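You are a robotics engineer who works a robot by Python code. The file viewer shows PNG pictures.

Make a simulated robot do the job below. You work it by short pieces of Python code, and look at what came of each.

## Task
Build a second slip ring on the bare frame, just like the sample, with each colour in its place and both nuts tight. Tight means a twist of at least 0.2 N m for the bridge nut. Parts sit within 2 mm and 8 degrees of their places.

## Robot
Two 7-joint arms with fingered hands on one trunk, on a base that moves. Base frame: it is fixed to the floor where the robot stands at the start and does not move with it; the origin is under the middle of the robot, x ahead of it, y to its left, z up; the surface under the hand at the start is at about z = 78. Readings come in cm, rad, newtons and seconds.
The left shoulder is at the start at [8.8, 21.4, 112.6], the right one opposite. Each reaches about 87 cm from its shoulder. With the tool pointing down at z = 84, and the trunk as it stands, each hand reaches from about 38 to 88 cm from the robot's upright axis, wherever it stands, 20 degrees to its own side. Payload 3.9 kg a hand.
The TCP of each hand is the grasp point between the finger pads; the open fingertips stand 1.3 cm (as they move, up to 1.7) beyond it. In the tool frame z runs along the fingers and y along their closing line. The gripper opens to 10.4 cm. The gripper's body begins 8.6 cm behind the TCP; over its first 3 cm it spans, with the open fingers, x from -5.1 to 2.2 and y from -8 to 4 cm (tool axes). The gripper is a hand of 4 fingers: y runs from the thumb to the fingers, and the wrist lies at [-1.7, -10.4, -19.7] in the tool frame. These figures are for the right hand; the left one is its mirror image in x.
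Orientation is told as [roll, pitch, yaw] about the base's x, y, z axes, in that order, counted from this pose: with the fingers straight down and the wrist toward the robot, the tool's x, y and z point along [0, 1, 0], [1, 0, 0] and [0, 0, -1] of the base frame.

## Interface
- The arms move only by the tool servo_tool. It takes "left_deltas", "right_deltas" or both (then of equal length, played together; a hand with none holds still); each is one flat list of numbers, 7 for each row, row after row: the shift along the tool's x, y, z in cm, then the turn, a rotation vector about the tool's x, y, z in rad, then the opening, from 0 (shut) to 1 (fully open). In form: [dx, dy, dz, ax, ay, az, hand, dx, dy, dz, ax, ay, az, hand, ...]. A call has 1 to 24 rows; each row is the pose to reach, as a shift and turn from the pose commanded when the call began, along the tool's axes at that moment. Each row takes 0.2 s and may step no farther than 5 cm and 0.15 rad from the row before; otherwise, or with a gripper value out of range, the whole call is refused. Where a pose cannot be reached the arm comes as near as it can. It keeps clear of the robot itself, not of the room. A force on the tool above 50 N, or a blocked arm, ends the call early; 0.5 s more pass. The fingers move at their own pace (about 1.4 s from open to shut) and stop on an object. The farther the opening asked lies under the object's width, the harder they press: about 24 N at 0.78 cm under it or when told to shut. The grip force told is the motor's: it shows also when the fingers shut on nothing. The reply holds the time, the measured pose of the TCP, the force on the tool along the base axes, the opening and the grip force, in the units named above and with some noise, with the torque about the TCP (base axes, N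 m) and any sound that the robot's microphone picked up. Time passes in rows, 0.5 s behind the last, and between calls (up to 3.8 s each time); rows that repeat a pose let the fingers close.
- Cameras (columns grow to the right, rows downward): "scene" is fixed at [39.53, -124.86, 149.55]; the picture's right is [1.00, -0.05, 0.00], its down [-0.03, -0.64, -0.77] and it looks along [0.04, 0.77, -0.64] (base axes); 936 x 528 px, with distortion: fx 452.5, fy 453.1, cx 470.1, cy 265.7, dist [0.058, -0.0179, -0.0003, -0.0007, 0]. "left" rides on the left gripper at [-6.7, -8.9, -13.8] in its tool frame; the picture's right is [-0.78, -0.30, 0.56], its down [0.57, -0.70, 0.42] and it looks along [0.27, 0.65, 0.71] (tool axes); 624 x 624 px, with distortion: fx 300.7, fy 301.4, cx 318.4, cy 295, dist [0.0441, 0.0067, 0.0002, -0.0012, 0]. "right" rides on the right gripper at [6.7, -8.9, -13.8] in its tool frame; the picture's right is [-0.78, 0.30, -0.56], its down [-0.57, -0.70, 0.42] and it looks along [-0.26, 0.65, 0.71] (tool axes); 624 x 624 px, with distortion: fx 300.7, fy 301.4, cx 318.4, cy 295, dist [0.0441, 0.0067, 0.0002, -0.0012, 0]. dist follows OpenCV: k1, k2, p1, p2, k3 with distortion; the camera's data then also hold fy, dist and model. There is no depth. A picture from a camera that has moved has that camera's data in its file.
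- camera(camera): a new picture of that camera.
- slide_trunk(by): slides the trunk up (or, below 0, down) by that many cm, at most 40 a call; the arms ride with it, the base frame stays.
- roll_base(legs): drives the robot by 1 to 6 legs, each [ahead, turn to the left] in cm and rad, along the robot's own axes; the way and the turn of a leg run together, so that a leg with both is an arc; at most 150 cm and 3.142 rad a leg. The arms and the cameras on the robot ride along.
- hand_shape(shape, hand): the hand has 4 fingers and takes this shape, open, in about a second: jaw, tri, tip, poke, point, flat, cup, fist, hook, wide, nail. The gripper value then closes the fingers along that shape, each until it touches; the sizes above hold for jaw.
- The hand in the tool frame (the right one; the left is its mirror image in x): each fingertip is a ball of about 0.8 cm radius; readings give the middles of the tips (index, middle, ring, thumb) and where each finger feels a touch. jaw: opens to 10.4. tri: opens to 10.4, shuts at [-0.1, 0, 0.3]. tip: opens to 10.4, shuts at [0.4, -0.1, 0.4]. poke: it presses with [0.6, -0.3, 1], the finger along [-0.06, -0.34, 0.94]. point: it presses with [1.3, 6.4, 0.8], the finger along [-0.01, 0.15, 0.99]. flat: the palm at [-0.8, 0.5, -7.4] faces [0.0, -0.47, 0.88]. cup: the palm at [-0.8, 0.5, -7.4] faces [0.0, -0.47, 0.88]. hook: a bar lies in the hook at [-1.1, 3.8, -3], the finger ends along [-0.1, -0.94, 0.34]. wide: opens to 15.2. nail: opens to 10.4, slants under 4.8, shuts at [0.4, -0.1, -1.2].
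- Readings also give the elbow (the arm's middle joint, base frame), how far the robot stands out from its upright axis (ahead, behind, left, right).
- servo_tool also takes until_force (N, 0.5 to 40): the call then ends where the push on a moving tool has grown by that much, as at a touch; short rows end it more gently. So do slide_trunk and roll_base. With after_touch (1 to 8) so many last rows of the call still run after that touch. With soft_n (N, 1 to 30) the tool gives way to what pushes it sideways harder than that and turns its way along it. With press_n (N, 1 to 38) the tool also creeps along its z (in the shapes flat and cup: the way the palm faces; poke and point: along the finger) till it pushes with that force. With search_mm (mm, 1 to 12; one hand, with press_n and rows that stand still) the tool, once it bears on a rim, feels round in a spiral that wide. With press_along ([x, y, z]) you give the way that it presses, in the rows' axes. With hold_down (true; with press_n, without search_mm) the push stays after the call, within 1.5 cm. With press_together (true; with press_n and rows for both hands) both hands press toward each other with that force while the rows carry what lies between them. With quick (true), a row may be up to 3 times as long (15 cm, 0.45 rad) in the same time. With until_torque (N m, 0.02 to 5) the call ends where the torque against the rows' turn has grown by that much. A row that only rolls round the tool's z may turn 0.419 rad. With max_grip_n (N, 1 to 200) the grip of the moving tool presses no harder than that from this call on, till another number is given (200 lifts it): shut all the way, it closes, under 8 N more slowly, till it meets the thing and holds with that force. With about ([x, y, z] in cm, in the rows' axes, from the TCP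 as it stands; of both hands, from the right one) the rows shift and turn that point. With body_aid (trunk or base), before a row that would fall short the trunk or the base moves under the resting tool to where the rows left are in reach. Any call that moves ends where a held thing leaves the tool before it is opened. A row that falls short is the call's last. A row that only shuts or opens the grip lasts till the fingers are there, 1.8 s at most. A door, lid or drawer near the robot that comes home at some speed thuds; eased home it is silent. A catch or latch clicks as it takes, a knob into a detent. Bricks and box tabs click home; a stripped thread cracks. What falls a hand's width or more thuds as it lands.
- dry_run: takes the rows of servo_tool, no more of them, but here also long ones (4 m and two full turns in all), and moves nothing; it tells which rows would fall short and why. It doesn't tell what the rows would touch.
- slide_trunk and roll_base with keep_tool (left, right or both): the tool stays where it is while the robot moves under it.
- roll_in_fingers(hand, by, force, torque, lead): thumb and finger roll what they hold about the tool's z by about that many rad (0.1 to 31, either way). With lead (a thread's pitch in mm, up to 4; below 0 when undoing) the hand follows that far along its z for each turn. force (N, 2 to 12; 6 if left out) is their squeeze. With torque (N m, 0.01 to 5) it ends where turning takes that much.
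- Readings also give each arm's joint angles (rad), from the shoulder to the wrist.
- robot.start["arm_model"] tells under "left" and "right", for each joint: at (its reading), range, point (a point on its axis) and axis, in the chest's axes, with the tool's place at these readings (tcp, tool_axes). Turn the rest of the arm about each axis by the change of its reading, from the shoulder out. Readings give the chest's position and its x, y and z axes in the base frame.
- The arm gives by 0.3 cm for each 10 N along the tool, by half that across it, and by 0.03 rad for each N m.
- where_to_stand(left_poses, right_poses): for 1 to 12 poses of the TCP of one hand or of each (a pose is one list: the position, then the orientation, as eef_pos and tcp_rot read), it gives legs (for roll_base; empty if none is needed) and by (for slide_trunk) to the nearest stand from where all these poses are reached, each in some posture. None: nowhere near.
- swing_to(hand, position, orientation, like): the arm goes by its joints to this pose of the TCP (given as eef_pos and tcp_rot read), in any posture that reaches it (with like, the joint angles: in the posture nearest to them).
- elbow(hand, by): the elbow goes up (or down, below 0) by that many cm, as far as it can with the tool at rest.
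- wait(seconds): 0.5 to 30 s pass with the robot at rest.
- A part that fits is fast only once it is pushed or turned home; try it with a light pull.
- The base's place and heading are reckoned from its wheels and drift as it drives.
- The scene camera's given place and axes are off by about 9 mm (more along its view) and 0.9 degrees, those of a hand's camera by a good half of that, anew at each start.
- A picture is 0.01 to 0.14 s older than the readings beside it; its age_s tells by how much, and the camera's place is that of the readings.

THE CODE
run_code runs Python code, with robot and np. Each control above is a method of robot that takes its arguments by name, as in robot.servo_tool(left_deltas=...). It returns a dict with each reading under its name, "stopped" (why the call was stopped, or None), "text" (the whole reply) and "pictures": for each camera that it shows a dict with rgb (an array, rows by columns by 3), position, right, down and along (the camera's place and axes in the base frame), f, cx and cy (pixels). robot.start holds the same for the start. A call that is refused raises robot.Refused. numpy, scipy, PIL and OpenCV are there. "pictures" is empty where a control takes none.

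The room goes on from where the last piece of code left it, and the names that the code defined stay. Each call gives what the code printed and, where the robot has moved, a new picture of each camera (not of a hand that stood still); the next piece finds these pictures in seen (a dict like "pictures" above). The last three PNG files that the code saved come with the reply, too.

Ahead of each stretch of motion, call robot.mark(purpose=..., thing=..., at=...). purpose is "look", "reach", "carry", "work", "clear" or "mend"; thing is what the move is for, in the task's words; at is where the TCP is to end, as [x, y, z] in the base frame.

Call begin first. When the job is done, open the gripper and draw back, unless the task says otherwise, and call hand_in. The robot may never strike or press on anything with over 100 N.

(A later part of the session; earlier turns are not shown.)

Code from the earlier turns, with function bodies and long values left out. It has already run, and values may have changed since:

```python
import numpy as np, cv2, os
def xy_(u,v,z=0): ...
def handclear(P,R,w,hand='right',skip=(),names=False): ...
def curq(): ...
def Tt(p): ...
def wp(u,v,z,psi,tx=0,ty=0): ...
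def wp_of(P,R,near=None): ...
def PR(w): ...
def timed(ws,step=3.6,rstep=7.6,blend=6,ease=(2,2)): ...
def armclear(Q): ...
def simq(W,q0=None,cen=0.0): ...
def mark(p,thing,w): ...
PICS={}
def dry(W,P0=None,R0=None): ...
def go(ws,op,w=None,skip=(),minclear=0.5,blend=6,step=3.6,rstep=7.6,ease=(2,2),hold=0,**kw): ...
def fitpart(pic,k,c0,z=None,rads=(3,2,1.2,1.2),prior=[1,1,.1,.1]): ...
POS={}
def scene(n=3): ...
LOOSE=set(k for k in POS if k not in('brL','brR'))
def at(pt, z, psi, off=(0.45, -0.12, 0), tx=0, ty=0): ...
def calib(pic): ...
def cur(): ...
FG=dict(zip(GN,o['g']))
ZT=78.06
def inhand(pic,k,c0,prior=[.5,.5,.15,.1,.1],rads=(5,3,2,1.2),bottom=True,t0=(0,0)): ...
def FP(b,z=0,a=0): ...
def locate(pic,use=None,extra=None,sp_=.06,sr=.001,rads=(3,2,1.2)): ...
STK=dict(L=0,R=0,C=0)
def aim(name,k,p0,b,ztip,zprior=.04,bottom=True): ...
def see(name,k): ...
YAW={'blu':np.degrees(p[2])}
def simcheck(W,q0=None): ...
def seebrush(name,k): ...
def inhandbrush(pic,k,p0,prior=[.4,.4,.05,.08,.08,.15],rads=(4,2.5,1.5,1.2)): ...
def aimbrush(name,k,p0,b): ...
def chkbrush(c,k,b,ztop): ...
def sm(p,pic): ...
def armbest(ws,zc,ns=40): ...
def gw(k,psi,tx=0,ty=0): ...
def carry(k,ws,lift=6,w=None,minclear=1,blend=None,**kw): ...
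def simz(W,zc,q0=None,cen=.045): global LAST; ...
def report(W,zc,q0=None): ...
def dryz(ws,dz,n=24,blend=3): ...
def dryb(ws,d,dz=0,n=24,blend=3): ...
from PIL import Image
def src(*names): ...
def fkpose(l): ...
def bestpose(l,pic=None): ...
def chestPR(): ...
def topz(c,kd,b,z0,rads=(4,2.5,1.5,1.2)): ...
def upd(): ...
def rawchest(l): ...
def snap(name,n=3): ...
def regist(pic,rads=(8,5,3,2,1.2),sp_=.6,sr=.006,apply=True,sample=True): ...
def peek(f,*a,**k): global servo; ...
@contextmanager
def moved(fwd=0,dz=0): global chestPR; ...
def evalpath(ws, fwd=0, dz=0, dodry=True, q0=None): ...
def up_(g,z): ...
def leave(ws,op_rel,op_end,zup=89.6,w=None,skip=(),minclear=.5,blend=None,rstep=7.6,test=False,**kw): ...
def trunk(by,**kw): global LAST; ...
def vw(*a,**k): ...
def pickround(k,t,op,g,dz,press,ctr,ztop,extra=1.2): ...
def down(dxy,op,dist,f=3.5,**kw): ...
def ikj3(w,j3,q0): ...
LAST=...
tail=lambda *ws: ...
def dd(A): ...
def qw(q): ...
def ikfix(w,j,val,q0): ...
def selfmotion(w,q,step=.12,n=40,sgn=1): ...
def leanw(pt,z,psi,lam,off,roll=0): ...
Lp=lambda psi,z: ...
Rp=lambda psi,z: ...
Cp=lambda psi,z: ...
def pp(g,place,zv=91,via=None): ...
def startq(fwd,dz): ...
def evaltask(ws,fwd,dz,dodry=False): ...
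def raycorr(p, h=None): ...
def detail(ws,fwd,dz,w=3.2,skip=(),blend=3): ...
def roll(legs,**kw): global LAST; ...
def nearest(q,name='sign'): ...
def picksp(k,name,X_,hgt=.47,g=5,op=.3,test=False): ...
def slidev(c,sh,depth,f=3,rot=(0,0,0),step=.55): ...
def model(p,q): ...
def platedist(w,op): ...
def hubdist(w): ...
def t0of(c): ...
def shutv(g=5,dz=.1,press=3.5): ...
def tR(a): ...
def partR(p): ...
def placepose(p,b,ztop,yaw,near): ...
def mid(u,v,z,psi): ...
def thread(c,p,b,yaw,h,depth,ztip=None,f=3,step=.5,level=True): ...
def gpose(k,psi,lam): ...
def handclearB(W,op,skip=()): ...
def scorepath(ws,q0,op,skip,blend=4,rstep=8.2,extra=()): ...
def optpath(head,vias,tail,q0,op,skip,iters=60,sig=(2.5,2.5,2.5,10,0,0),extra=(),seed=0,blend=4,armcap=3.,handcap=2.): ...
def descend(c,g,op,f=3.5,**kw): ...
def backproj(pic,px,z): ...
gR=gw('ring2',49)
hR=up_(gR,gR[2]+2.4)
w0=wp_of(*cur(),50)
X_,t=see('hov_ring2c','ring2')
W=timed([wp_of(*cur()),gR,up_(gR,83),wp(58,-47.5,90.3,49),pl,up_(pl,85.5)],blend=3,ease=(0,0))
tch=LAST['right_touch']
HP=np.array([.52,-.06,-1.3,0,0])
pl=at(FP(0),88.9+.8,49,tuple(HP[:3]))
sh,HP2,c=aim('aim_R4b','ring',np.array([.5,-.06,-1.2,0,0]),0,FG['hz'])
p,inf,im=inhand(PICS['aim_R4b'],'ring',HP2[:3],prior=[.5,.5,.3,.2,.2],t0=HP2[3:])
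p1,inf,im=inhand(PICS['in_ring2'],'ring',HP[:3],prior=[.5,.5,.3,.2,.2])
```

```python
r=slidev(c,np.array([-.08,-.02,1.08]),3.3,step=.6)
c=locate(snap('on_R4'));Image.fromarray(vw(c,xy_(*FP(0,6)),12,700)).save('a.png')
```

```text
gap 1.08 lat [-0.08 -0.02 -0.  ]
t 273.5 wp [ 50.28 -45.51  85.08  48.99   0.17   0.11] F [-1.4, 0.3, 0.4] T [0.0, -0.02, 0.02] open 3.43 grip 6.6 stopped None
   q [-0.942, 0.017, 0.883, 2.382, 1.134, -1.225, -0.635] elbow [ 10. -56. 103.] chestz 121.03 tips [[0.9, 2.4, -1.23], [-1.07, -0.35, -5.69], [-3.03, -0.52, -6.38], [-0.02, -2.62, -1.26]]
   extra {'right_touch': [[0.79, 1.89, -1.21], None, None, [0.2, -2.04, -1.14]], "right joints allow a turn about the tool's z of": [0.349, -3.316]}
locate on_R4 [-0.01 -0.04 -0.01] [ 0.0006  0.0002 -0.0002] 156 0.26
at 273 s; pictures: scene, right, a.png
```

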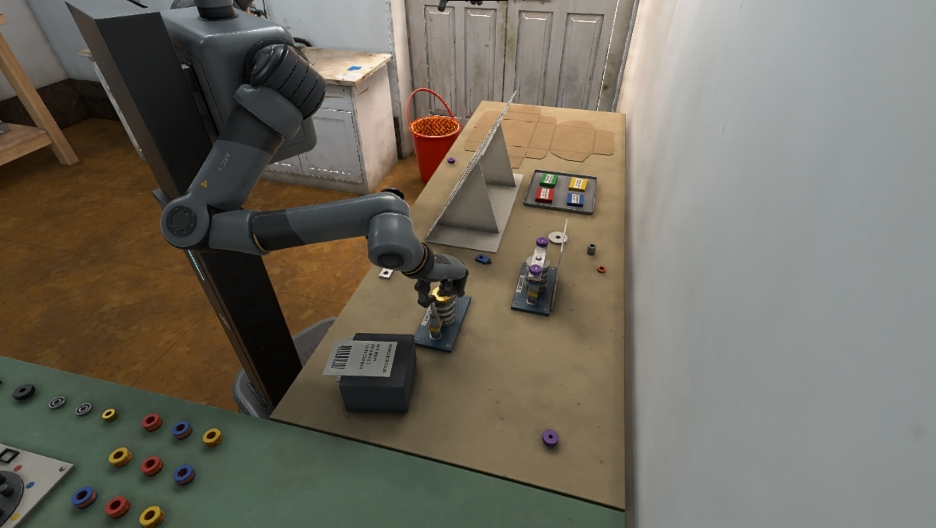

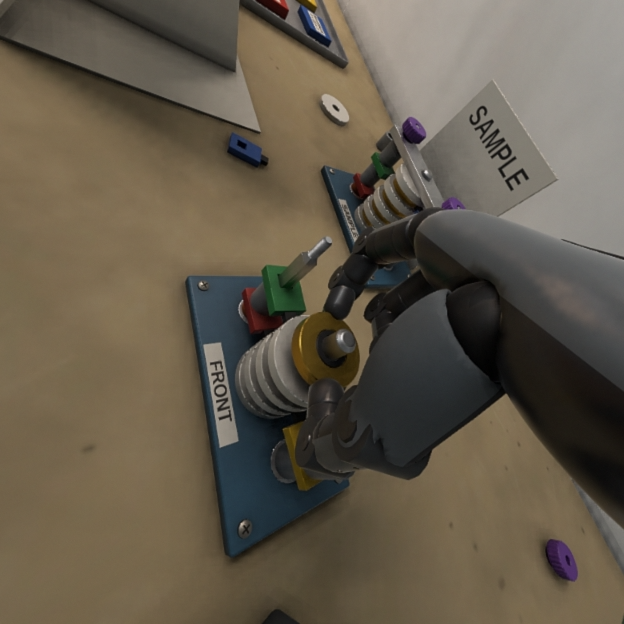

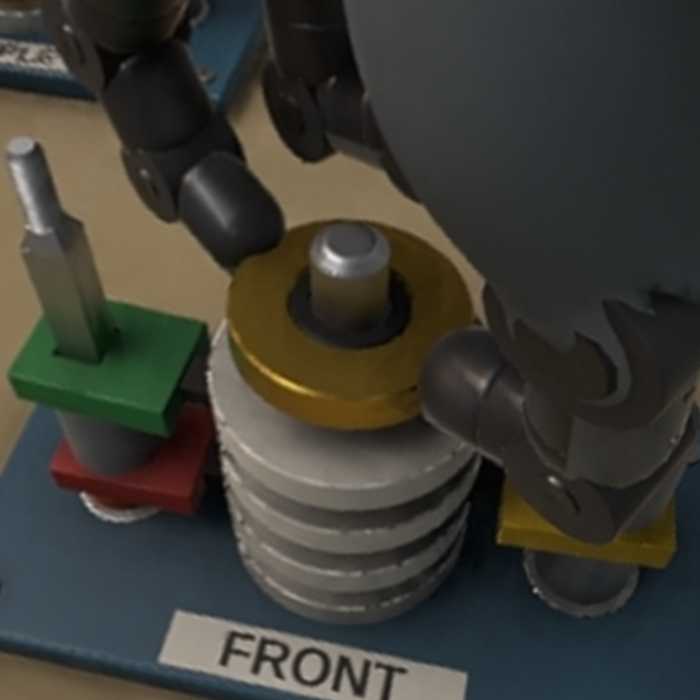

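```python
STK['C']=6.5
axb=np.array([np.cos(np.radians(YAW['blu'])),np.sin(np.radians(YAW['blu']))])
gB=leanw(POS['blu'][:2]+.8*axb,ZT+.78,YAW['blu']+76,0,(.5,.05,-1.27));hB=up_(gB,gB[2]+2.3);print(gB.round(2),handclear(*PR(gB),2.85,skip=('blu','table'),names=True))
ws=[wp(53,-33,90.8,55),up_(gB,85.5)+[0,-1,0,0,0,0],hB]
W=leave(ws,.44,.275,skip=('blu',),w=3.5,test=True,blend=[4,4])
pl=at(FP(-5),89.6+.79,165,(1.25,-.3,-1.28))
A=timed([hB,gB,up_(gB,86),wp(53,-34,91.5,100),wp(50.5,-47,91,155),pl,up_(pl,85.2)],blend=3,ease=(0,0));print(dd(np.vstack([W[::2],A])),simcheck(np.vstack([W,A])))
mark('reach','blue brush',gB)
r=leave(ws,.44,.275,skip=('blu',),w=3.5,blend=[4,4])
t=seebrush('hov_blu','blu')
c=calib(PICS['hov_blu']);Image.fromarray(vw(c,xy_(54.5,-20,78.3),8,800)).save('b.png')
s=scene(4);_=topz(s,'ring',0,6.5)
```

```text
[ 54.3  -23.53  77.57  56.13   0.     0.  ] (np.float64(-0.1), 'signbase')
rows 13 clear (np.float64(2.2), 'signbase')
every row is in reach arm (6.1, 'sign', False, array([-0.77,  0.69,  0.18,  2.24,  0.6 , -0.82,  0.17]))
every row is in reach (6.1, 'sign', False, array([-1.04,  0.89,  0.72,  1.97,  1.75, -1.79, -2.21]))
rows 13 clear (np.float64(2.2), 'signbase')
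every row is in reach arm (6.1, 'sign', False, array([-0.77,  0.69,  0.18,  2.24,  0.6 , -0.82,  0.17]))
t 278.3 wp [ 54.39 -23.42  79.73  56.09  -0.11   0.06] F [0.0, -0.7, 0.3] T [0.02, 0.01, -0.01] open 2.94 grip 0.0 stopped None
   q [-0.445, 0.0, 0.459, 2.246, 0.487, -1.278, -0.438] elbow [ 17. -45.  94.] chestz 120.99 tips [[0.84, 2.07, -1.17], [-1.14, -0.29, -4.6], [-3.07, -0.66, -5.37], [0.04, -2.33, -1.32]]
   extra {"right joints allow a turn about the tool's z of": [0.349, -3.665]}
   arm clear [np.float64(3.9220740391088995), 'sign']
blu at [ 53.12 -22.92] -19.6 was [ 53.16 -22.93  78.86] -19.9 83 0.17
grip point in tool [ 1.08 -0.08  0.99] axis angle 165.7
ring top [6.5] 54 80 0.28
at 278 s; pictures: scene, right, a.png, b.png
```

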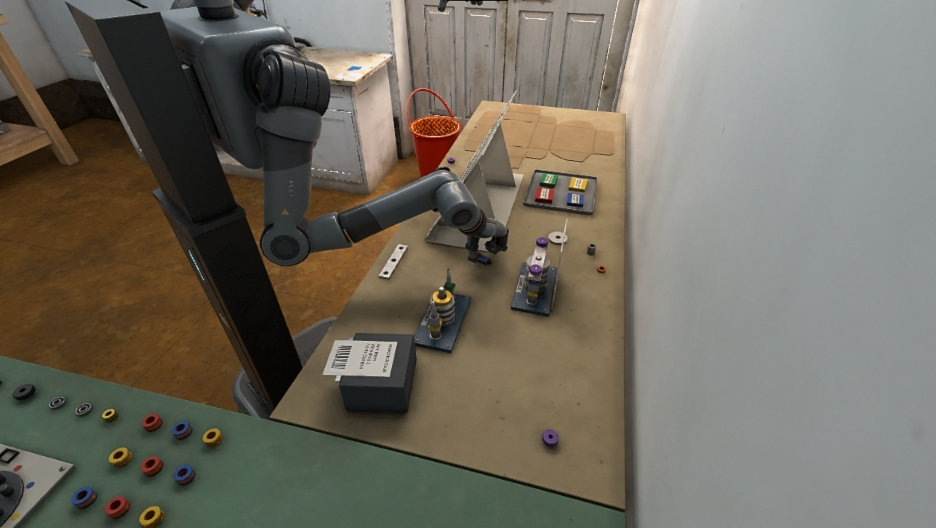

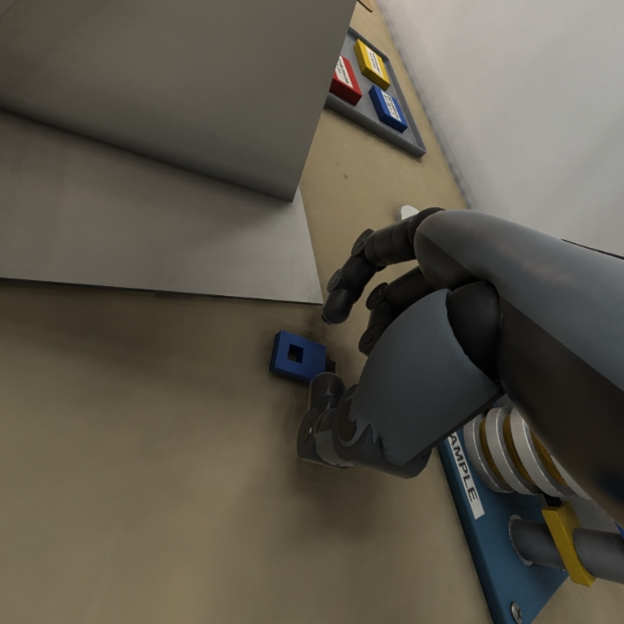

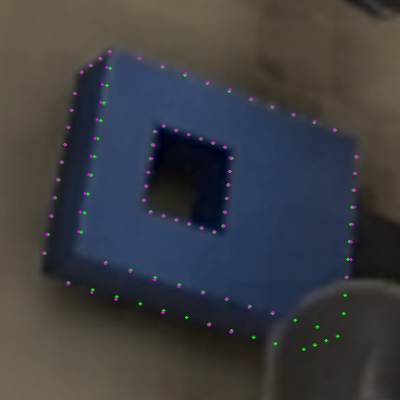

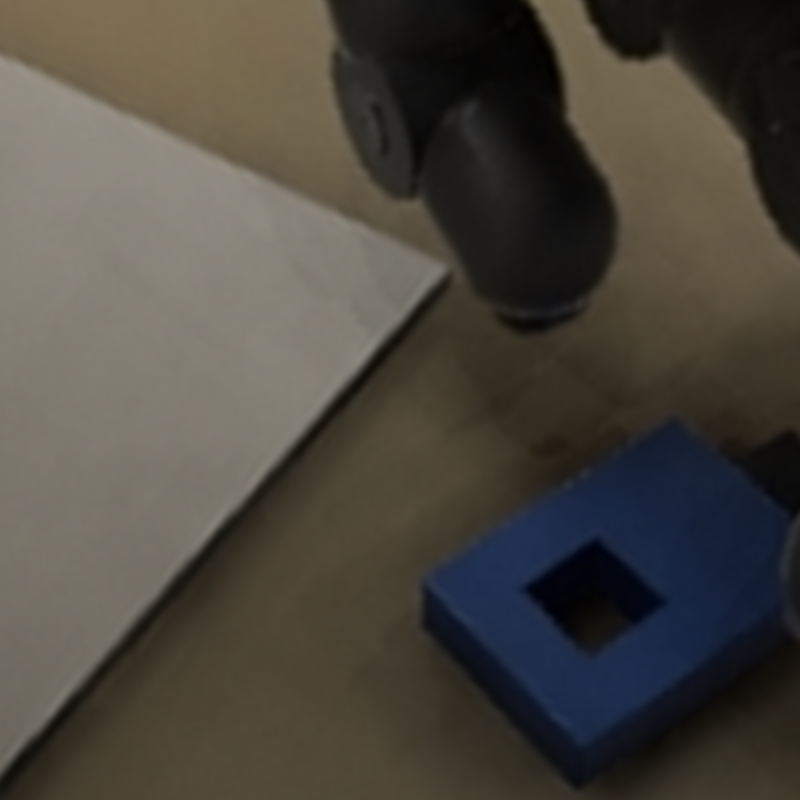

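```python
axb=np.array([np.cos(np.radians(YAW['blu'])),np.sin(np.radians(YAW['blu']))])
gB=leanw(POS['blu'][:2]+.7*axb,ZT+.78,YAW['blu']+76,0,(.47,-.02,-1.27));w0=wp_of(*cur(),56)
for vs in [[wp(54,-32,91.2,100),wp(50.5,-46,91,155)],[wp(56,-30,90,110),wp(52,-44,91.3,160)]]:
    A=timed([gB,up_(gB,84.5)]+vs+[pl],blend=[3,4,4],rstep=8.2);A=np.vstack([gB,A,up_(pl,85.2)])
    Q,ok=simq(A,None,.045);cl,nm,sc,el=armclear(Q);print(len(A),dry(A),ok.all(),cl.round(0),set(nm),Q[:,3].max().round(2),Q[-1].round(2),el[::3].round(0).tolist())
```

```text
19 every row is in reach True [ 3.  4.  4.  6.  8.  9.  8.  8.  9.  9.  9. 10. 12. 15. 17. 18. 18. 18. 14.] {'printer', 'frame', 'card', 'sign'} 2.36 [-0.95  0.79  0.74  1.97  1.66 -1.91 -2.19] [[17.0, -45.0, 94.0], [19.0, -47.0, 94.0], [24.0, -51.0, 97.0], [27.0, -55.0, 100.0], [28.0, -59.0, 104.0], [28.0, -63.0, 111.0], [28.0, -63.0, 111.0]]
20 every row is in reach True [ 3.  4.  4.  5.  7.  8.  8.  8.  7.  7.  8.  9.  9. 12. 15. 16. 17. 17. 18. 14.] {'printer', 'frame', 'card', 'sign'} 2.34 [-0.95  0.79  0.74  1.97  1.67 -1.91 -2.19] [[17.0, -45.0, 94.0], [19.0, -46.0, 94.0], [25.0, -50.0, 96.0], [29.0, -53.0, 99.0], [31.0, -56.0, 102.0], [31.0, -61.0, 110.0], [28.0, -63.0, 112.0]]
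at 278 s; pictures: scene
```

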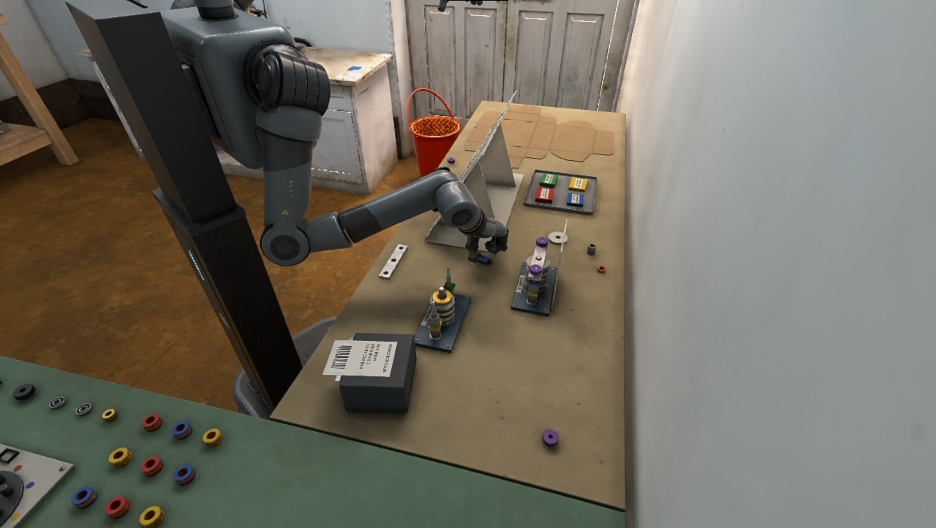

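```python
c=calib(PICS['hov_blu'])
r=descend(c,gB,.275)
assert r['right_eef_pos'][2]<77.9
shutv(5,dz=.12,press=3.5)
HP,inf,im=inhandbrush(snap('in_blu'),'blu',[1.13,-.25,-1.29,0,0,np.radians(166)],rads=(6,4,2.5,1.5,1.2))[:3];Image.fromarray(im).save('b.png')
assert inf['n']>40
pl=placepose(HP,-5,89.65+.79,90,165);pl[4:]=0;print(pl.round(2))
mark('carry','blue brush',up_(pl,85.3));LOOSE.discard('blu')
r=go([up_(wp_of(*cur(),56),84.5),wp(54,-32,91.3,100),wp(50.5,-46,91.2,155),pl],0,blend=[3,4,4],rstep=8.2,ease=(3,2),skip=('table','signbase'))
out=aimbrush('aim_blu','blu',HP,-5)
```

```text
t 280.6 wp [ 54.36 -23.11  77.69  56.09  -0.23   0.06] F [-0.1, 0.6, 1.1] T [0.05, 0.02, 0.0] open 2.86 grip 0.0 stopped stopped in row 9 (right hand): the force on the tool changed by as much as was asked; the commanded pose now lies on the row's line, as far along as the tool got
   q [-0.567, 0.188, 0.323, 2.197, 0.534, -1.091, -0.276] elbow [ 20. -50.  96.] chestz 121.15 tips [[0.84, 2.07, -1.17], [-1.14, -0.29, -4.6], [-3.07, -0.66, -5.37], [0.04, -2.33, -1.32]]
   extra {'right_touch': [[1.21, 1.71, -0.37], None, None, None], "right joints allow a turn about the tool's z of": [0.524, -3.665], 'stopped in row 9 (right hand)': "the force on the tool changed by as much as was asked; the commanded pose now lies on the row's line, as far along as the tool got"}
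t 281.8 wp [ 54.16 -23.17  77.48  56.44   0.     0.  ] F [-0.2, -0.2, 3.5] T [0.04, -0.02, -0.03] open 1.91 grip 4.7 stopped None
   q [-0.567, 0.19, 0.323, 2.194, 0.541, -1.089, -0.283] elbow [ 19. -51.  96.] chestz 121.15 tips [[0.92, 1.49, -1.28], [-1.03, -0.32, -4.97], [-2.95, -0.76, -5.87], [0.12, -1.99, -1.43]]
   extra {'left_mean force': [0.2, 0.3, -0.18], 'right_mean force': [0.49, 0.51, 2.8], 'right_touch': [[0.74, 1.15, -0.8], None, None, [0.31, -1.35, -1.14]], "right joints allow a turn about the tool's z of": [0.524, -3.665]}
held [ 1.14 -0.25 -1.3 ] [  0.2  -1.2 166.4] 92 0.18
[ 49.83 -49.13  89.11 165.62   0.     0.  ]
rows 18 clear (np.float64(1.5), 'frame') every row is in reach arm (4.0, 'sign', True, array([-0.99,  0.8 ,  0.85,  2.03,  1.74, -1.98, -2.15]))
t 285.9 wp [ 49.74 -48.99  88.9  165.64   0.    -0.29] F [-0.8, 0.5, -0.2] T [0.0, 0.01, 0.0] open 1.82 grip 5.6 stopped None
   q [-0.998, 0.803, 0.853, 2.028, 1.749, -1.969, -2.157] elbow [ 28. -63. 112.] chestz 121.14 tips [[0.92, 1.49, -1.28], [-1.1, -0.33, -5.56], [-2.92, -0.42, -6.28], [0.02, -1.75, -1.33]]
   extra {'right_touch': [[0.65, 0.9, -1.08], None, None, [0.19, -1.18, -1.21]], "right joints allow a turn about the tool's z of": [2.269, -1.047]}
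   arm clear [np.float64(17.66652192200484), 'frame']
locate aim_blu [ 0.05  0.04 -0.01] [ 0.0002 -0.0002 -0.    ] 74 0.14
held [ 1.12 -0.27 -1.3 ] [  0.5  -1.1 165.5] 95 0.21
under [ 1.1  -0.27 -0.5 ] tip [ 1.16 -0.28  0.41] shift [ 0.05 -0.    0.91] yaw to add -0.9 touch [[0.65, 0.9, -1.08], None, None, [0.19, -1.18, -1.21]]
at 286 s; pictures: scene, right, b.png, a.png
```

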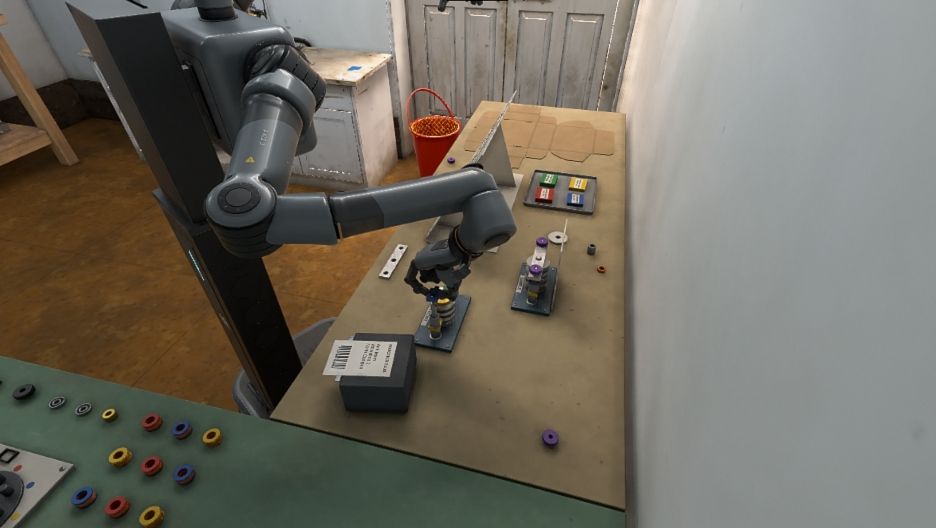

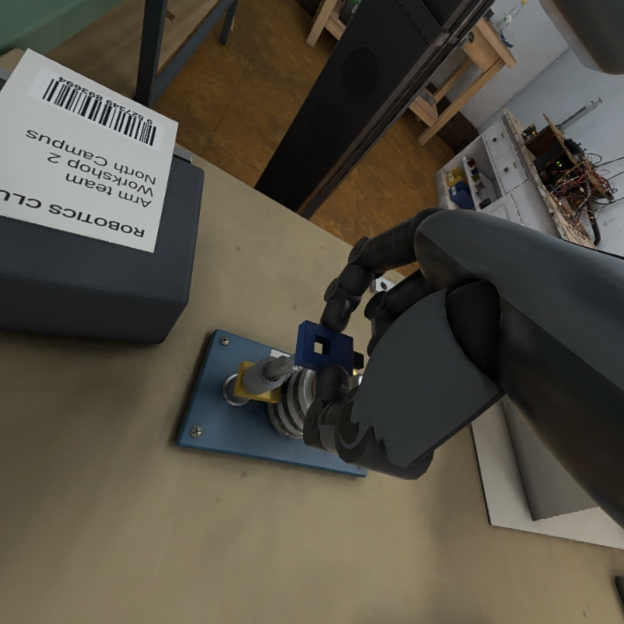

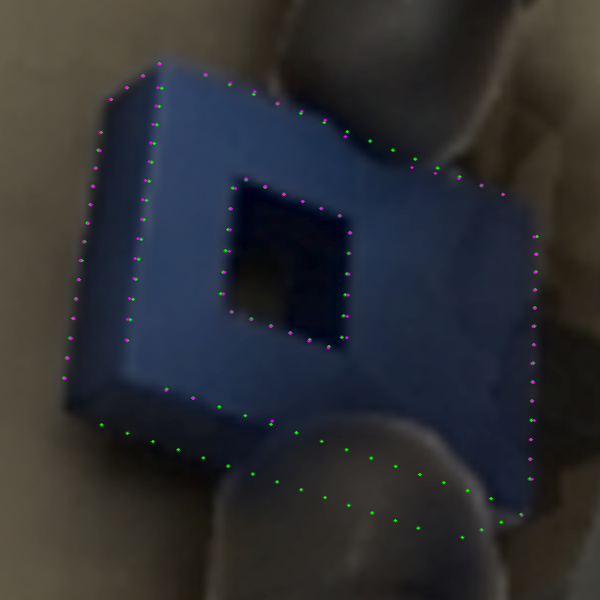

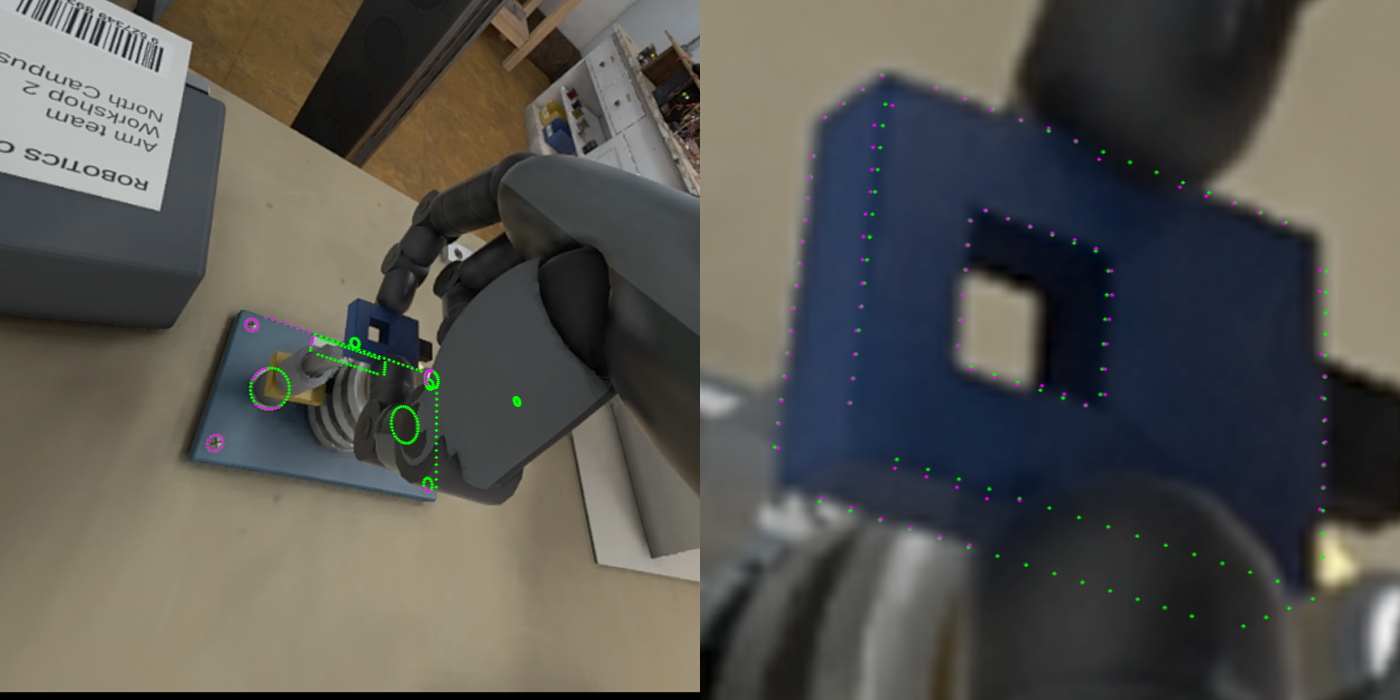

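```python
HP2=[x for x in out if isinstance(x,np.ndarray) and x.shape==(6,)][0];c=[x for x in out if isinstance(x,dict)][0]
HP2=HP2.copy();HP2[3:5]*=.3
r=thread(c,HP2,-5,90,.79,3.6)
c=locate(snap('on_blu'));Image.fromarray(vw(c,xy_(*FP(-5,7)),10,700)).save('a.png')
```

```text
gap 0.92 change [ 0.01 -0.04 -0.01 -0.85 -0.15  0.63]
every row is in reach
t 288.1 wp [ 49.83 -49.24  85.33 165.01  -0.23   0.46] F [-0.7, 0.4, 0.5] T [-0.03, -0.01, -0.02] open 1.82 grip 5.2 stopped None
   q [-0.962, 0.801, 0.75, 1.972, 1.676, -1.915, -2.187] elbow [ 28. -63. 112.] chestz 121.14 tips [[0.92, 1.49, -1.28], [-1.1, -0.33, -5.56], [-2.92, -0.42, -6.28], [0.11, -1.9, -1.26]]
   extra {'right_touch': [[0.59, 0.87, -1.04], None, None, [0.15, -1.15, -1.16]], "right joints allow a turn about the tool's z of": [2.443, -1.222]}
locate on_blu [ 0.09  0.11 -0.01] [ 0.0001 -0.0002  0.    ] 62 0.18
at 288 s; pictures: scene, right, a.png
```

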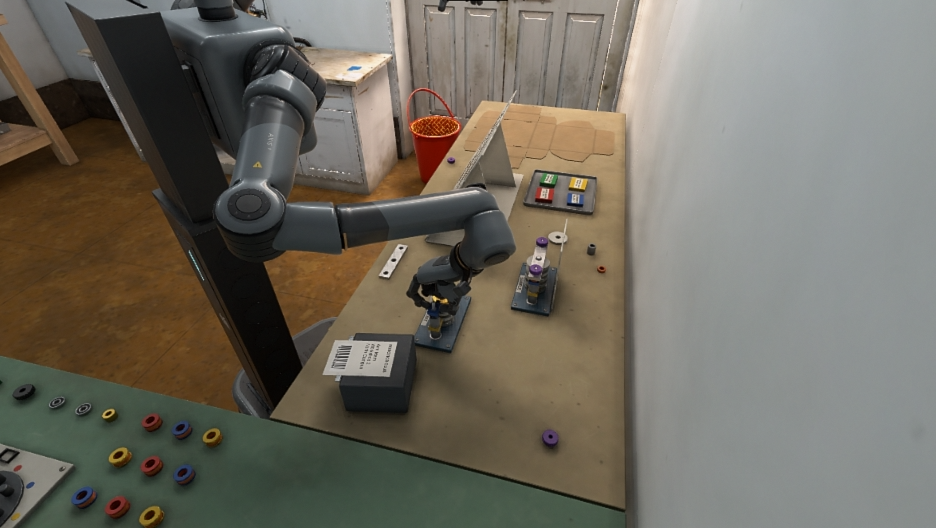

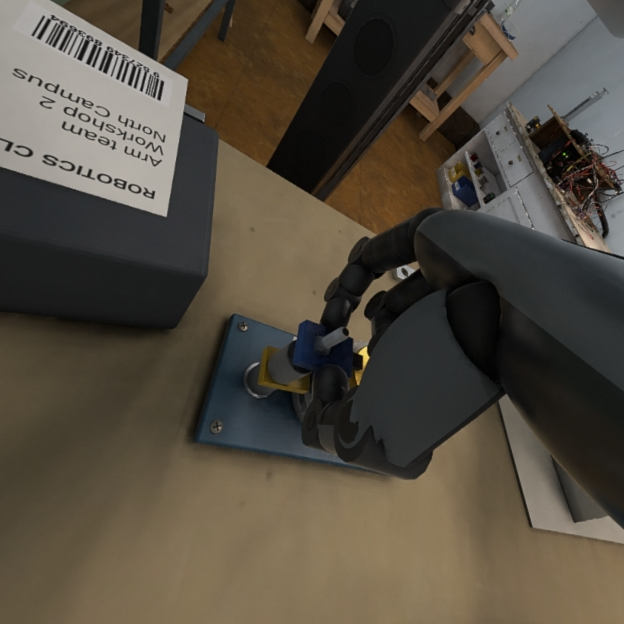

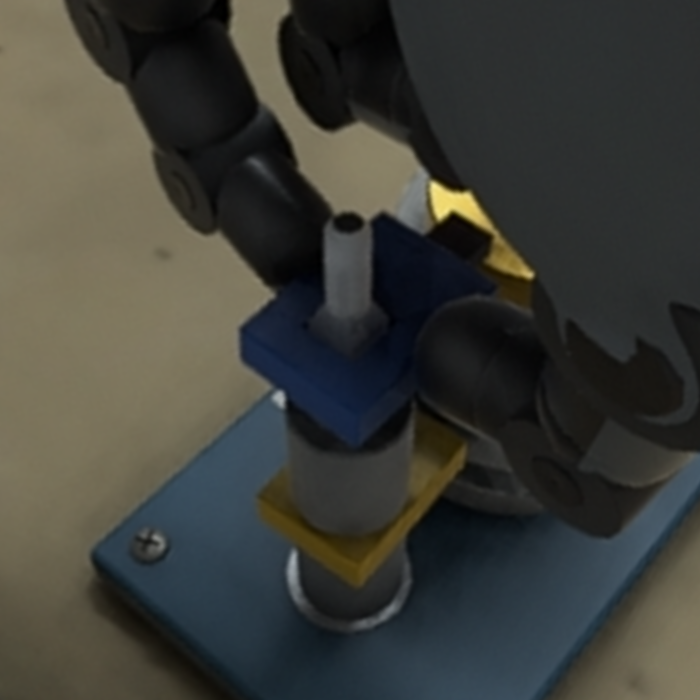

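```python
STK['R']=6.5
for psi in [100,110,120,130]:
    pl=at(FP(0),88.9+.8,psi,(.48,.1,-1.1));print(psi,[float(handclear(*PR(up_(pl,z)),4.9,names=True)[0]) for z in (88,87,86.5,86,85.6)],handclear(*PR(gw('disc1',psi)),4.9,skip=('table','disc1'),names=True))
w0=wp_of(*cur(),165);top=up_(w0,90.6);qt=simq([up_(w0,88),top],None,.045)[0][-1]
for psi in [112,120]:
    gD=gw('disc1',psi)
    vs,b=optpath([top],[wp(56,-32,92,135),wp(66,-14,87,psi)],[up_(gD,gD[2]+5.5),up_(gD,gD[2]+2.4)],qt,4.9,('disc1','table'),iters=50,extra=[gD]);print(psi,vs,b)
    pl=at(FP(0),88.9+.8,psi,(.48,.1,-1.1))
    vs2,b2=optpath([gD,up_(gD,gD[2]+3.5)],[wp(65,-15,88,psi),wp(55,-34,91,psi)],[up_(pl,pl[2]+1.3)+[.7,2,0,0,0,0],pl],b['q'],5.2,('disc1','table'),iters=40,handcap=2.3);print('   ',vs2,b2)
    if psi==112: keep=(gD,vs,vs2)
```

```text
100 [0.7, 0.1, 0.0, 0.0, -0.1] (np.float64(1.1), 'card')
110 [1.2, 0.6, 0.3, 0.1, 0.1] (np.float64(2.6), 'card')
120 [1.5, 0.7, 0.3, 0.1, 0.1] (np.float64(2.7), 'sample')
130 [1.7, 0.9, 0.6, 0.2, -0.1] (np.float64(1.6), 'card')
112 [array([ 56.1, -28.7,  94.8, 119.2,   0. ,   0. ]), array([ 70. , -10.5,  87.8, 105.3,   0. ,   0. ])] {'n': 15, 'ok': True, 'nok': 0, 'arm': 2.9, 'an': 'card', 'hand': 2.9, 'hn': 'sample', 'q': array([ 0.4 ,  0.93, -0.18,  0.96,  1.59, -1.25, -1.34]), 'j4': (np.float64(0.96), np.float64(2.07)), 'soft': 6.921134481805272, 'self': 13.865992953315839}
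    [array([ 65.3, -10.4,  84.6,  93.9,   0. ,   0. ]), array([ 57. , -27.6,  93.8, 100.9,   0. ,   0. ])] {'n': 14, 'ok': True, 'nok': 0, 'arm': 3.7, 'an': 'card', 'hand': 1.4, 'hn': 'frame', 'q': array([-1.1 ,  0.64,  0.92,  2.12,  1.84, -1.5 , -1.46]), 'j4': (np.float64(1.19), np.float64(2.18)), 'soft': 6.658663467142483, 'self': 11.106564629827211}
120 [array([ 59.3, -28.5,  95. , 126.2,   0. ,   0. ]), array([ 70.3, -10.9,  87.9, 108.4,   0. ,   0. ])] {'n': 15, 'ok': True, 'nok': 0, 'arm': 4.2, 'an': 'card', 'hand': 2.7, 'hn': 'sample', 'q': array([ 0.51,  0.91, -0.24,  0.82,  1.61, -1.34, -1.51]), 'j4': (np.float64(0.82), np.float64(2.02)), 'soft': 6.992486626314948, 'self': 14.041064006198319}
    [array([ 61.4, -13.9,  89.2, 108.4,   0. ,   0. ]), array([ 56.4, -29.1,  97.7, 109.7,   0. ,   0. ])] {'n': 15, 'ok': True, 'nok': 0, 'arm': 4.9, 'an': 'card', 'hand': 1.7, 'hn': 'frame', 'q': array([-1.05,  0.66,  0.91,  2.09,  1.84, -1.59, -1.55]), 'j4': (np.float64(1.05), np.float64(2.16)), 'soft': 6.748446364660511, 'self': 11.589333199454607}
at 288 s; pictures: none, as the robot has not moved
```

```python
gD=gw('disc1',115)
ws=[wp(57.5,-28.5,94.5,123),wp(69.5,-11.3,87.5,110),up_(gD,gD[2]+2.4)]
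W=leave(ws,.275,.475,skip=('disc1',),test=True,blend=[5,4])
mark('reach','white disc',gD)
r=leave(ws,.275,.475,skip=('disc1',),blend=[5,4])
X_,t=see('hov_disc1','disc1')
s=scene(4);Image.fromarray(np.hstack([cv2.resize(chkbrush(s,'blu',-5,6.5),(600,600)),vw(s,xy_(*FP(0,4)),18,600)])).save('b.png')
pl=at(FP(0),88.9+.8,115,(.48,.1,-1.1));wsD=[up_(gD,gD[2]+4),wp(64,-14,88,110),wp(56,-30,92.5,112),up_(pl,pl[2]+1.4)+[.7,2,0,0,0,0],pl]
print(scorepath([wp_of(*cur(),115),gD]+wsD,curq(),5.2,('disc1','table')))
```

```text
rows 19 clear (np.float64(2.4), 'table')
every row is in reach arm (4.4, 'card', True, array([ 0.4 ,  0.96, -0.17,  1.  ,  1.6 , -1.31, -1.34]))
rows 19 clear (np.float64(2.4), 'table')
every row is in reach arm (4.4, 'card', True, array([ 0.4 ,  0.96, -0.17,  1.  ,  1.6 , -1.31, -1.34]))
t 293.2 wp [ 71.29  -9.34  79.92 114.48   0.    -0.29] F [0.6, -0.8, 0.7] T [0.0, 0.05, -0.02] open 4.96 grip 0.1 stopped None
   q [0.394, 0.937, -0.113, 1.011, 1.552, -1.332, -1.333] elbow [ 48. -36. 106.] chestz 120.97 tips [[0.99, 3.19, -1.11], [-1.12, -0.35, -4.61], [-2.97, -0.73, -5.44], [0.01, -3.32, -1.24]]
   extra {"right joints allow a turn about the tool's z of": [3.665, -0.349]}
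   arm clear [np.float64(4.3933279459809444), 'card']
disc1 at [70.67 -9.66 78.86] was [70.84 -9.74 78.86] [2.52 0.67] 97 0.19 tool [0.7  0.11 1.17]
blu seat: off [ 0.01  0.   -0.06] deg [ 0.7 -0.2 -0.6] 71 0.17
{'n': 14, 'ok': True, 'nok': 0, 'arm': 4.6, 'an': 'card', 'hand': 1.5, 'hn': 'frame', 'q': array([-1.05,  0.62,  0.92,  2.11,  1.82, -1.57, -1.48]), 'j4': (np.float64(1.05), np.float64(2.15)), 'soft': 6.76297924994807, 'self': 11.108059759163673}
at 293 s; pictures: scene, right, a.png, b.png
```

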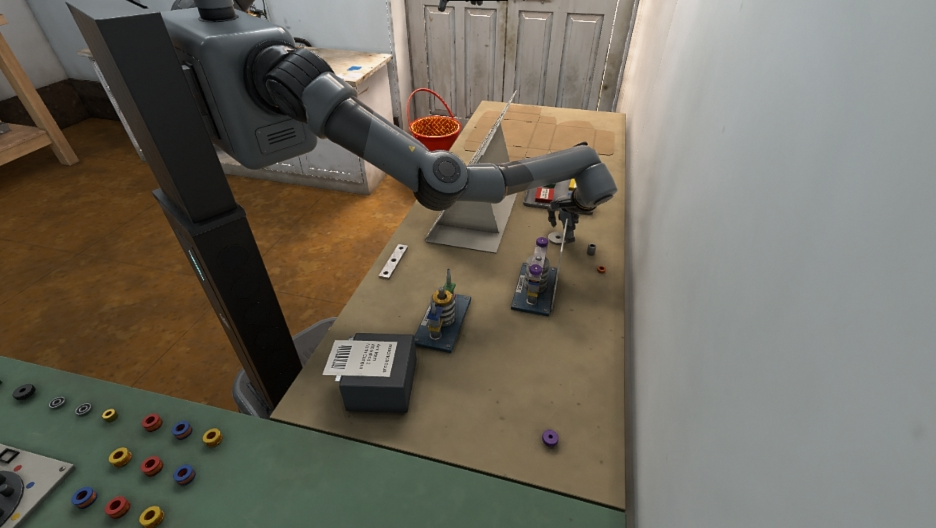

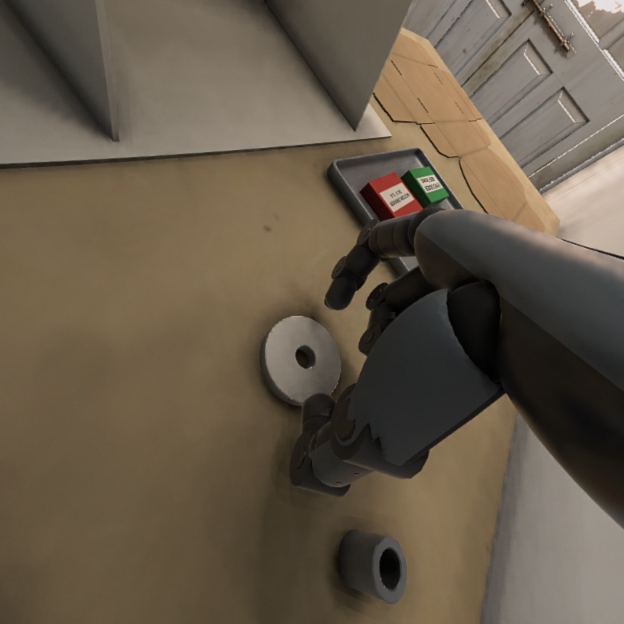

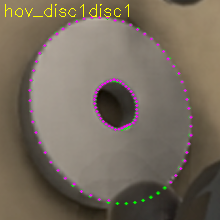

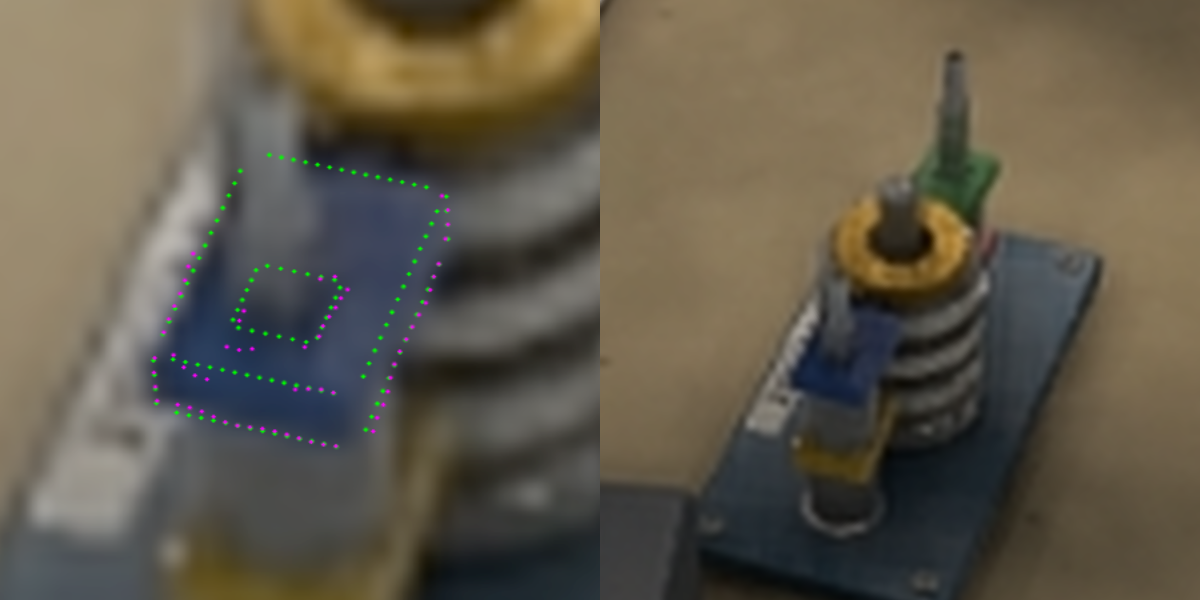

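```python
c=calib(PICS['hov_disc1']);X2,r_,inf,im=fitpart(c,'sp2',xy_(*POS['sp2']),rads=(8,5,2.5,1.2));print('sp2',Tt(X2).round(2),r_.round(2),inf['n'])
print(dd(np.vstack([wp_of(*cur(),115),gD,timed([gD]+wsD,blend=[2.5,4,4,1.5]),up_(pl,86)])))
HP=pickround('disc1',t,.475,4,.15,4,(.48,.05),-1.1,1.17)
pl=at(FP(0),88.9+.8+.1,115,tuple(HP[:3]));wsD=[up_(wp_of(*cur(),115),gD[2]+4),wp(64,-14,88,110),wp(56,-30,92.5,112),up_(pl,pl[2]+1.4)+[.7,2,0,0,0,0],pl]
mark('carry','white disc',up_(pl,86));LOOSE.discard('disc1')
r=go(wsD,0,blend=[2.5,4,4,1.5],skip=('table',),ease=(3,2),minclear=1)
sh,HP,c=aim('aim_D5','disc',HP,0,FG['hz'])
_=chkbrush(c,'blu',-5,6.5)
```

```text
sp2 [ 79.47 -13.53  80.46] [1.01 0.61] 84
every row is in reach
t 295.2 wp [ 71.4   -9.39  77.81 114.48   0.    -0.34] F [0.7, 0.5, 1.0] T [0.05, 0.01, -0.02] open 4.95 grip 0.0 stopped stopped in row 8 (right hand): the force on the tool changed by as much as was asked; the commanded pose now lies on the row's line, as far along as the tool got
   q [0.412, 0.904, -0.126, 0.944, 1.538, -1.311, -1.381] elbow [ 47. -35. 106.] chestz 120.97 tips [[0.99, 3.19, -1.11], [-1.12, -0.35, -4.61], [-2.97, -0.73, -5.44], [0.01, -3.32, -1.24]]
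   extra {'right_touch': [[1.36, 2.79, -0.33], None, None, None], "right joints allow a turn about the tool's z of": [3.491, -0.175], 'stopped in row 8 (right hand)': "the force on the tool changed by as much as was asked; the commanded pose now lies on the row's line, as far along as the tool got"}
t 296.3 wp [ 71.28  -9.35  77.64 114.59  -0.06  -0.34] F [0.2, -0.1, 2.2] T [0.04, 0.01, -0.02] open 4.55 grip 3.9 stopped None
   q [0.415, 0.901, -0.127, 0.937, 1.538, -1.307, -1.386] elbow [ 47. -35. 106.] chestz 120.97 tips [[1.03, 2.98, -1.25], [-1.13, -0.26, -5.04], [-2.95, -0.8, -5.91], [-0.03, -3.13, -1.34]]
   extra {'left_mean force': [-0.26, -0.22, 0.1], 'right_mean force': [-0.16, -0.08, 3.39], 'right_touch': [[1.13, 2.34, -0.98], None, None, [0.24, -2.37, -1.18]], "right joints allow a turn about the tool's z of": [3.491, -0.175]}
held [ 0.57  0.14 -1.11] [-0.4  1.4] 95 0.21
rows 17 clear (np.float64(1.9), 'frame') every row is in reach arm (3.6, 'card', True, array([-1.04,  0.61,  0.93,  2.11,  1.81, -1.58, -1.48]))
t 300.1 wp [ 50.68 -45.1   88.69 114.88   0.29   0.23] F [0.2, -0.5, -0.3] T [-0.02, -0.02, -0.01] open 4.47 grip 3.9 stopped None
   q [-0.993, 0.583, 0.948, 2.11, 1.775, -1.635, -1.463] elbow [ 22. -63. 109.] chestz 120.97 tips [[1.03, 2.98, -1.25], [-1.14, -0.27, -5.32], [-2.97, -0.55, -6.01], [-0.03, -3.13, -1.34]]
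   extra {'right_touch': [[0.85, 2.36, -1.19], None, None, [0.14, -2.41, -1.11]], "right joints allow a turn about the tool's z of": [1.222, -2.094]}
   arm clear [np.float64(16.358504350520384), 'frame']
locate aim_D5 [-0.01 -0.03 -0.12] [ 0.0002  0.0001 -0.0002] 127 0.17
part [ 0.58  0.09 -1.1 ] [0.7 0.6] 96 0.24 under [ 0.59  0.08 -0.3 ] tip [0.68 0.31 0.98] shift [0.1  0.23 1.28] touch [[0.85, 2.36, -1.19], None, None, [0.14, -2.41, -1.11]]
blu seat: off [ 0.   -0.04 -0.04] deg [ 0.2 -1.5 -1.1] 78 0.27
at 300 s; pictures: scene, right, b.png, a.png
```

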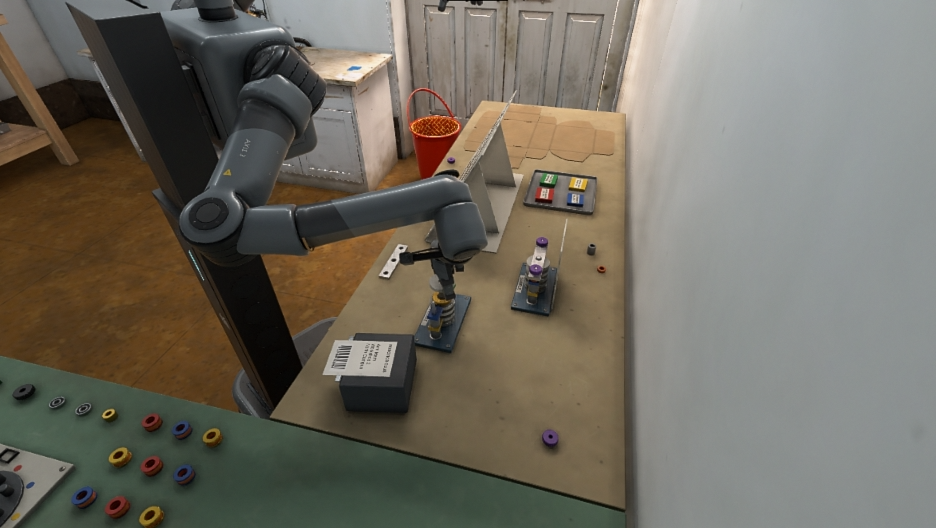

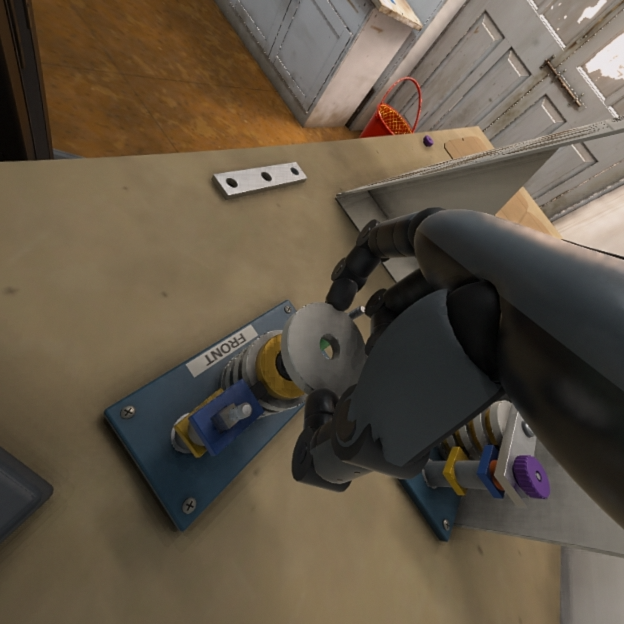

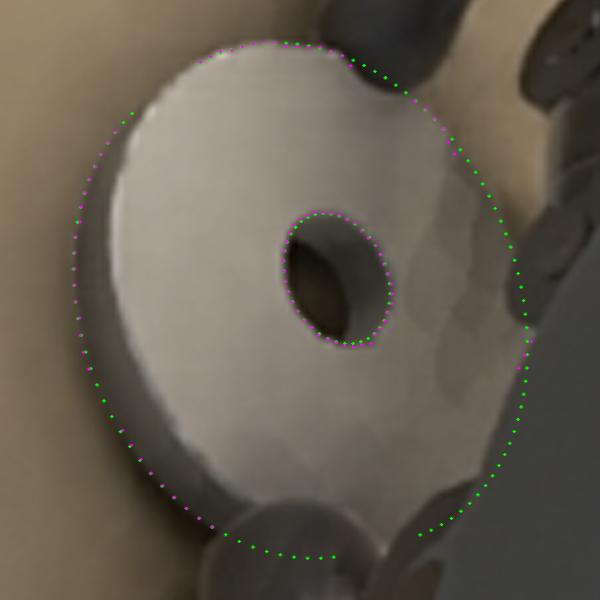

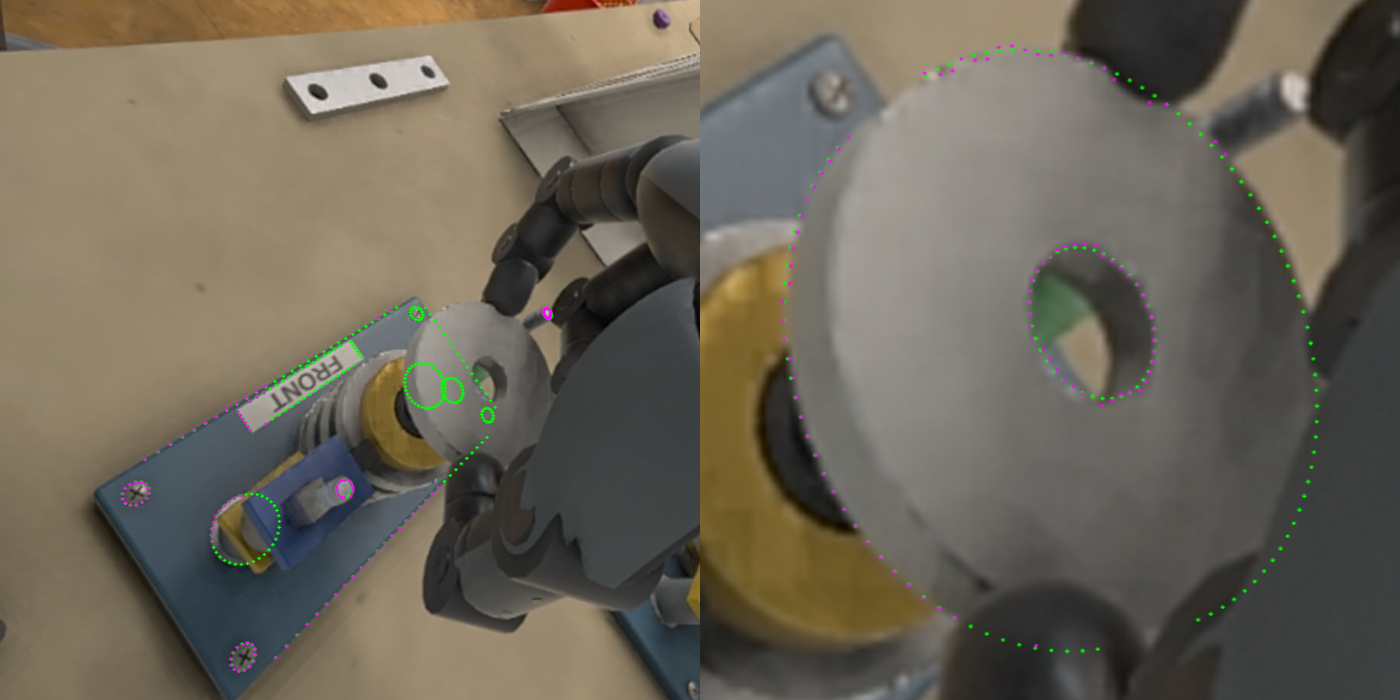

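```python
r=slidev(c,sh,2.45,step=.5)
c=locate(snap('on_D5'));Image.fromarray(vw(c,xy_(*FP(0,7)),12,700)).save('a.png')
```

```text
gap 1.28 lat [ 0.1   0.22 -0.  ]
t 301.6 wp [ 50.48 -45.02  86.17 115.45   0.23   0.34] F [0.3, 0.5, 0.5] T [0.01, -0.01, 0.02] open 4.47 grip 3.9 stopped None
   q [-0.923, 0.531, 0.899, 2.084, 1.684, -1.663, -1.494] elbow [ 22. -62. 107.] chestz 121.12 tips [[1.03, 2.98, -1.25], [-1.14, -0.27, -5.32], [-2.97, -0.55, -6.01], [-0.03, -3.13, -1.34]]
   extra {'right_touch': [[0.9, 2.43, -1.25], None, None, [0.12, -2.45, -1.01]], "right joints allow a turn about the tool's z of": [1.571, -2.269]}
locate on_D5 [ 0.01  0.02 -0.01] [ 0.0001 -0.0001 -0.0002] 127 0.2
at 302 s; pictures: scene, right, a.png
```

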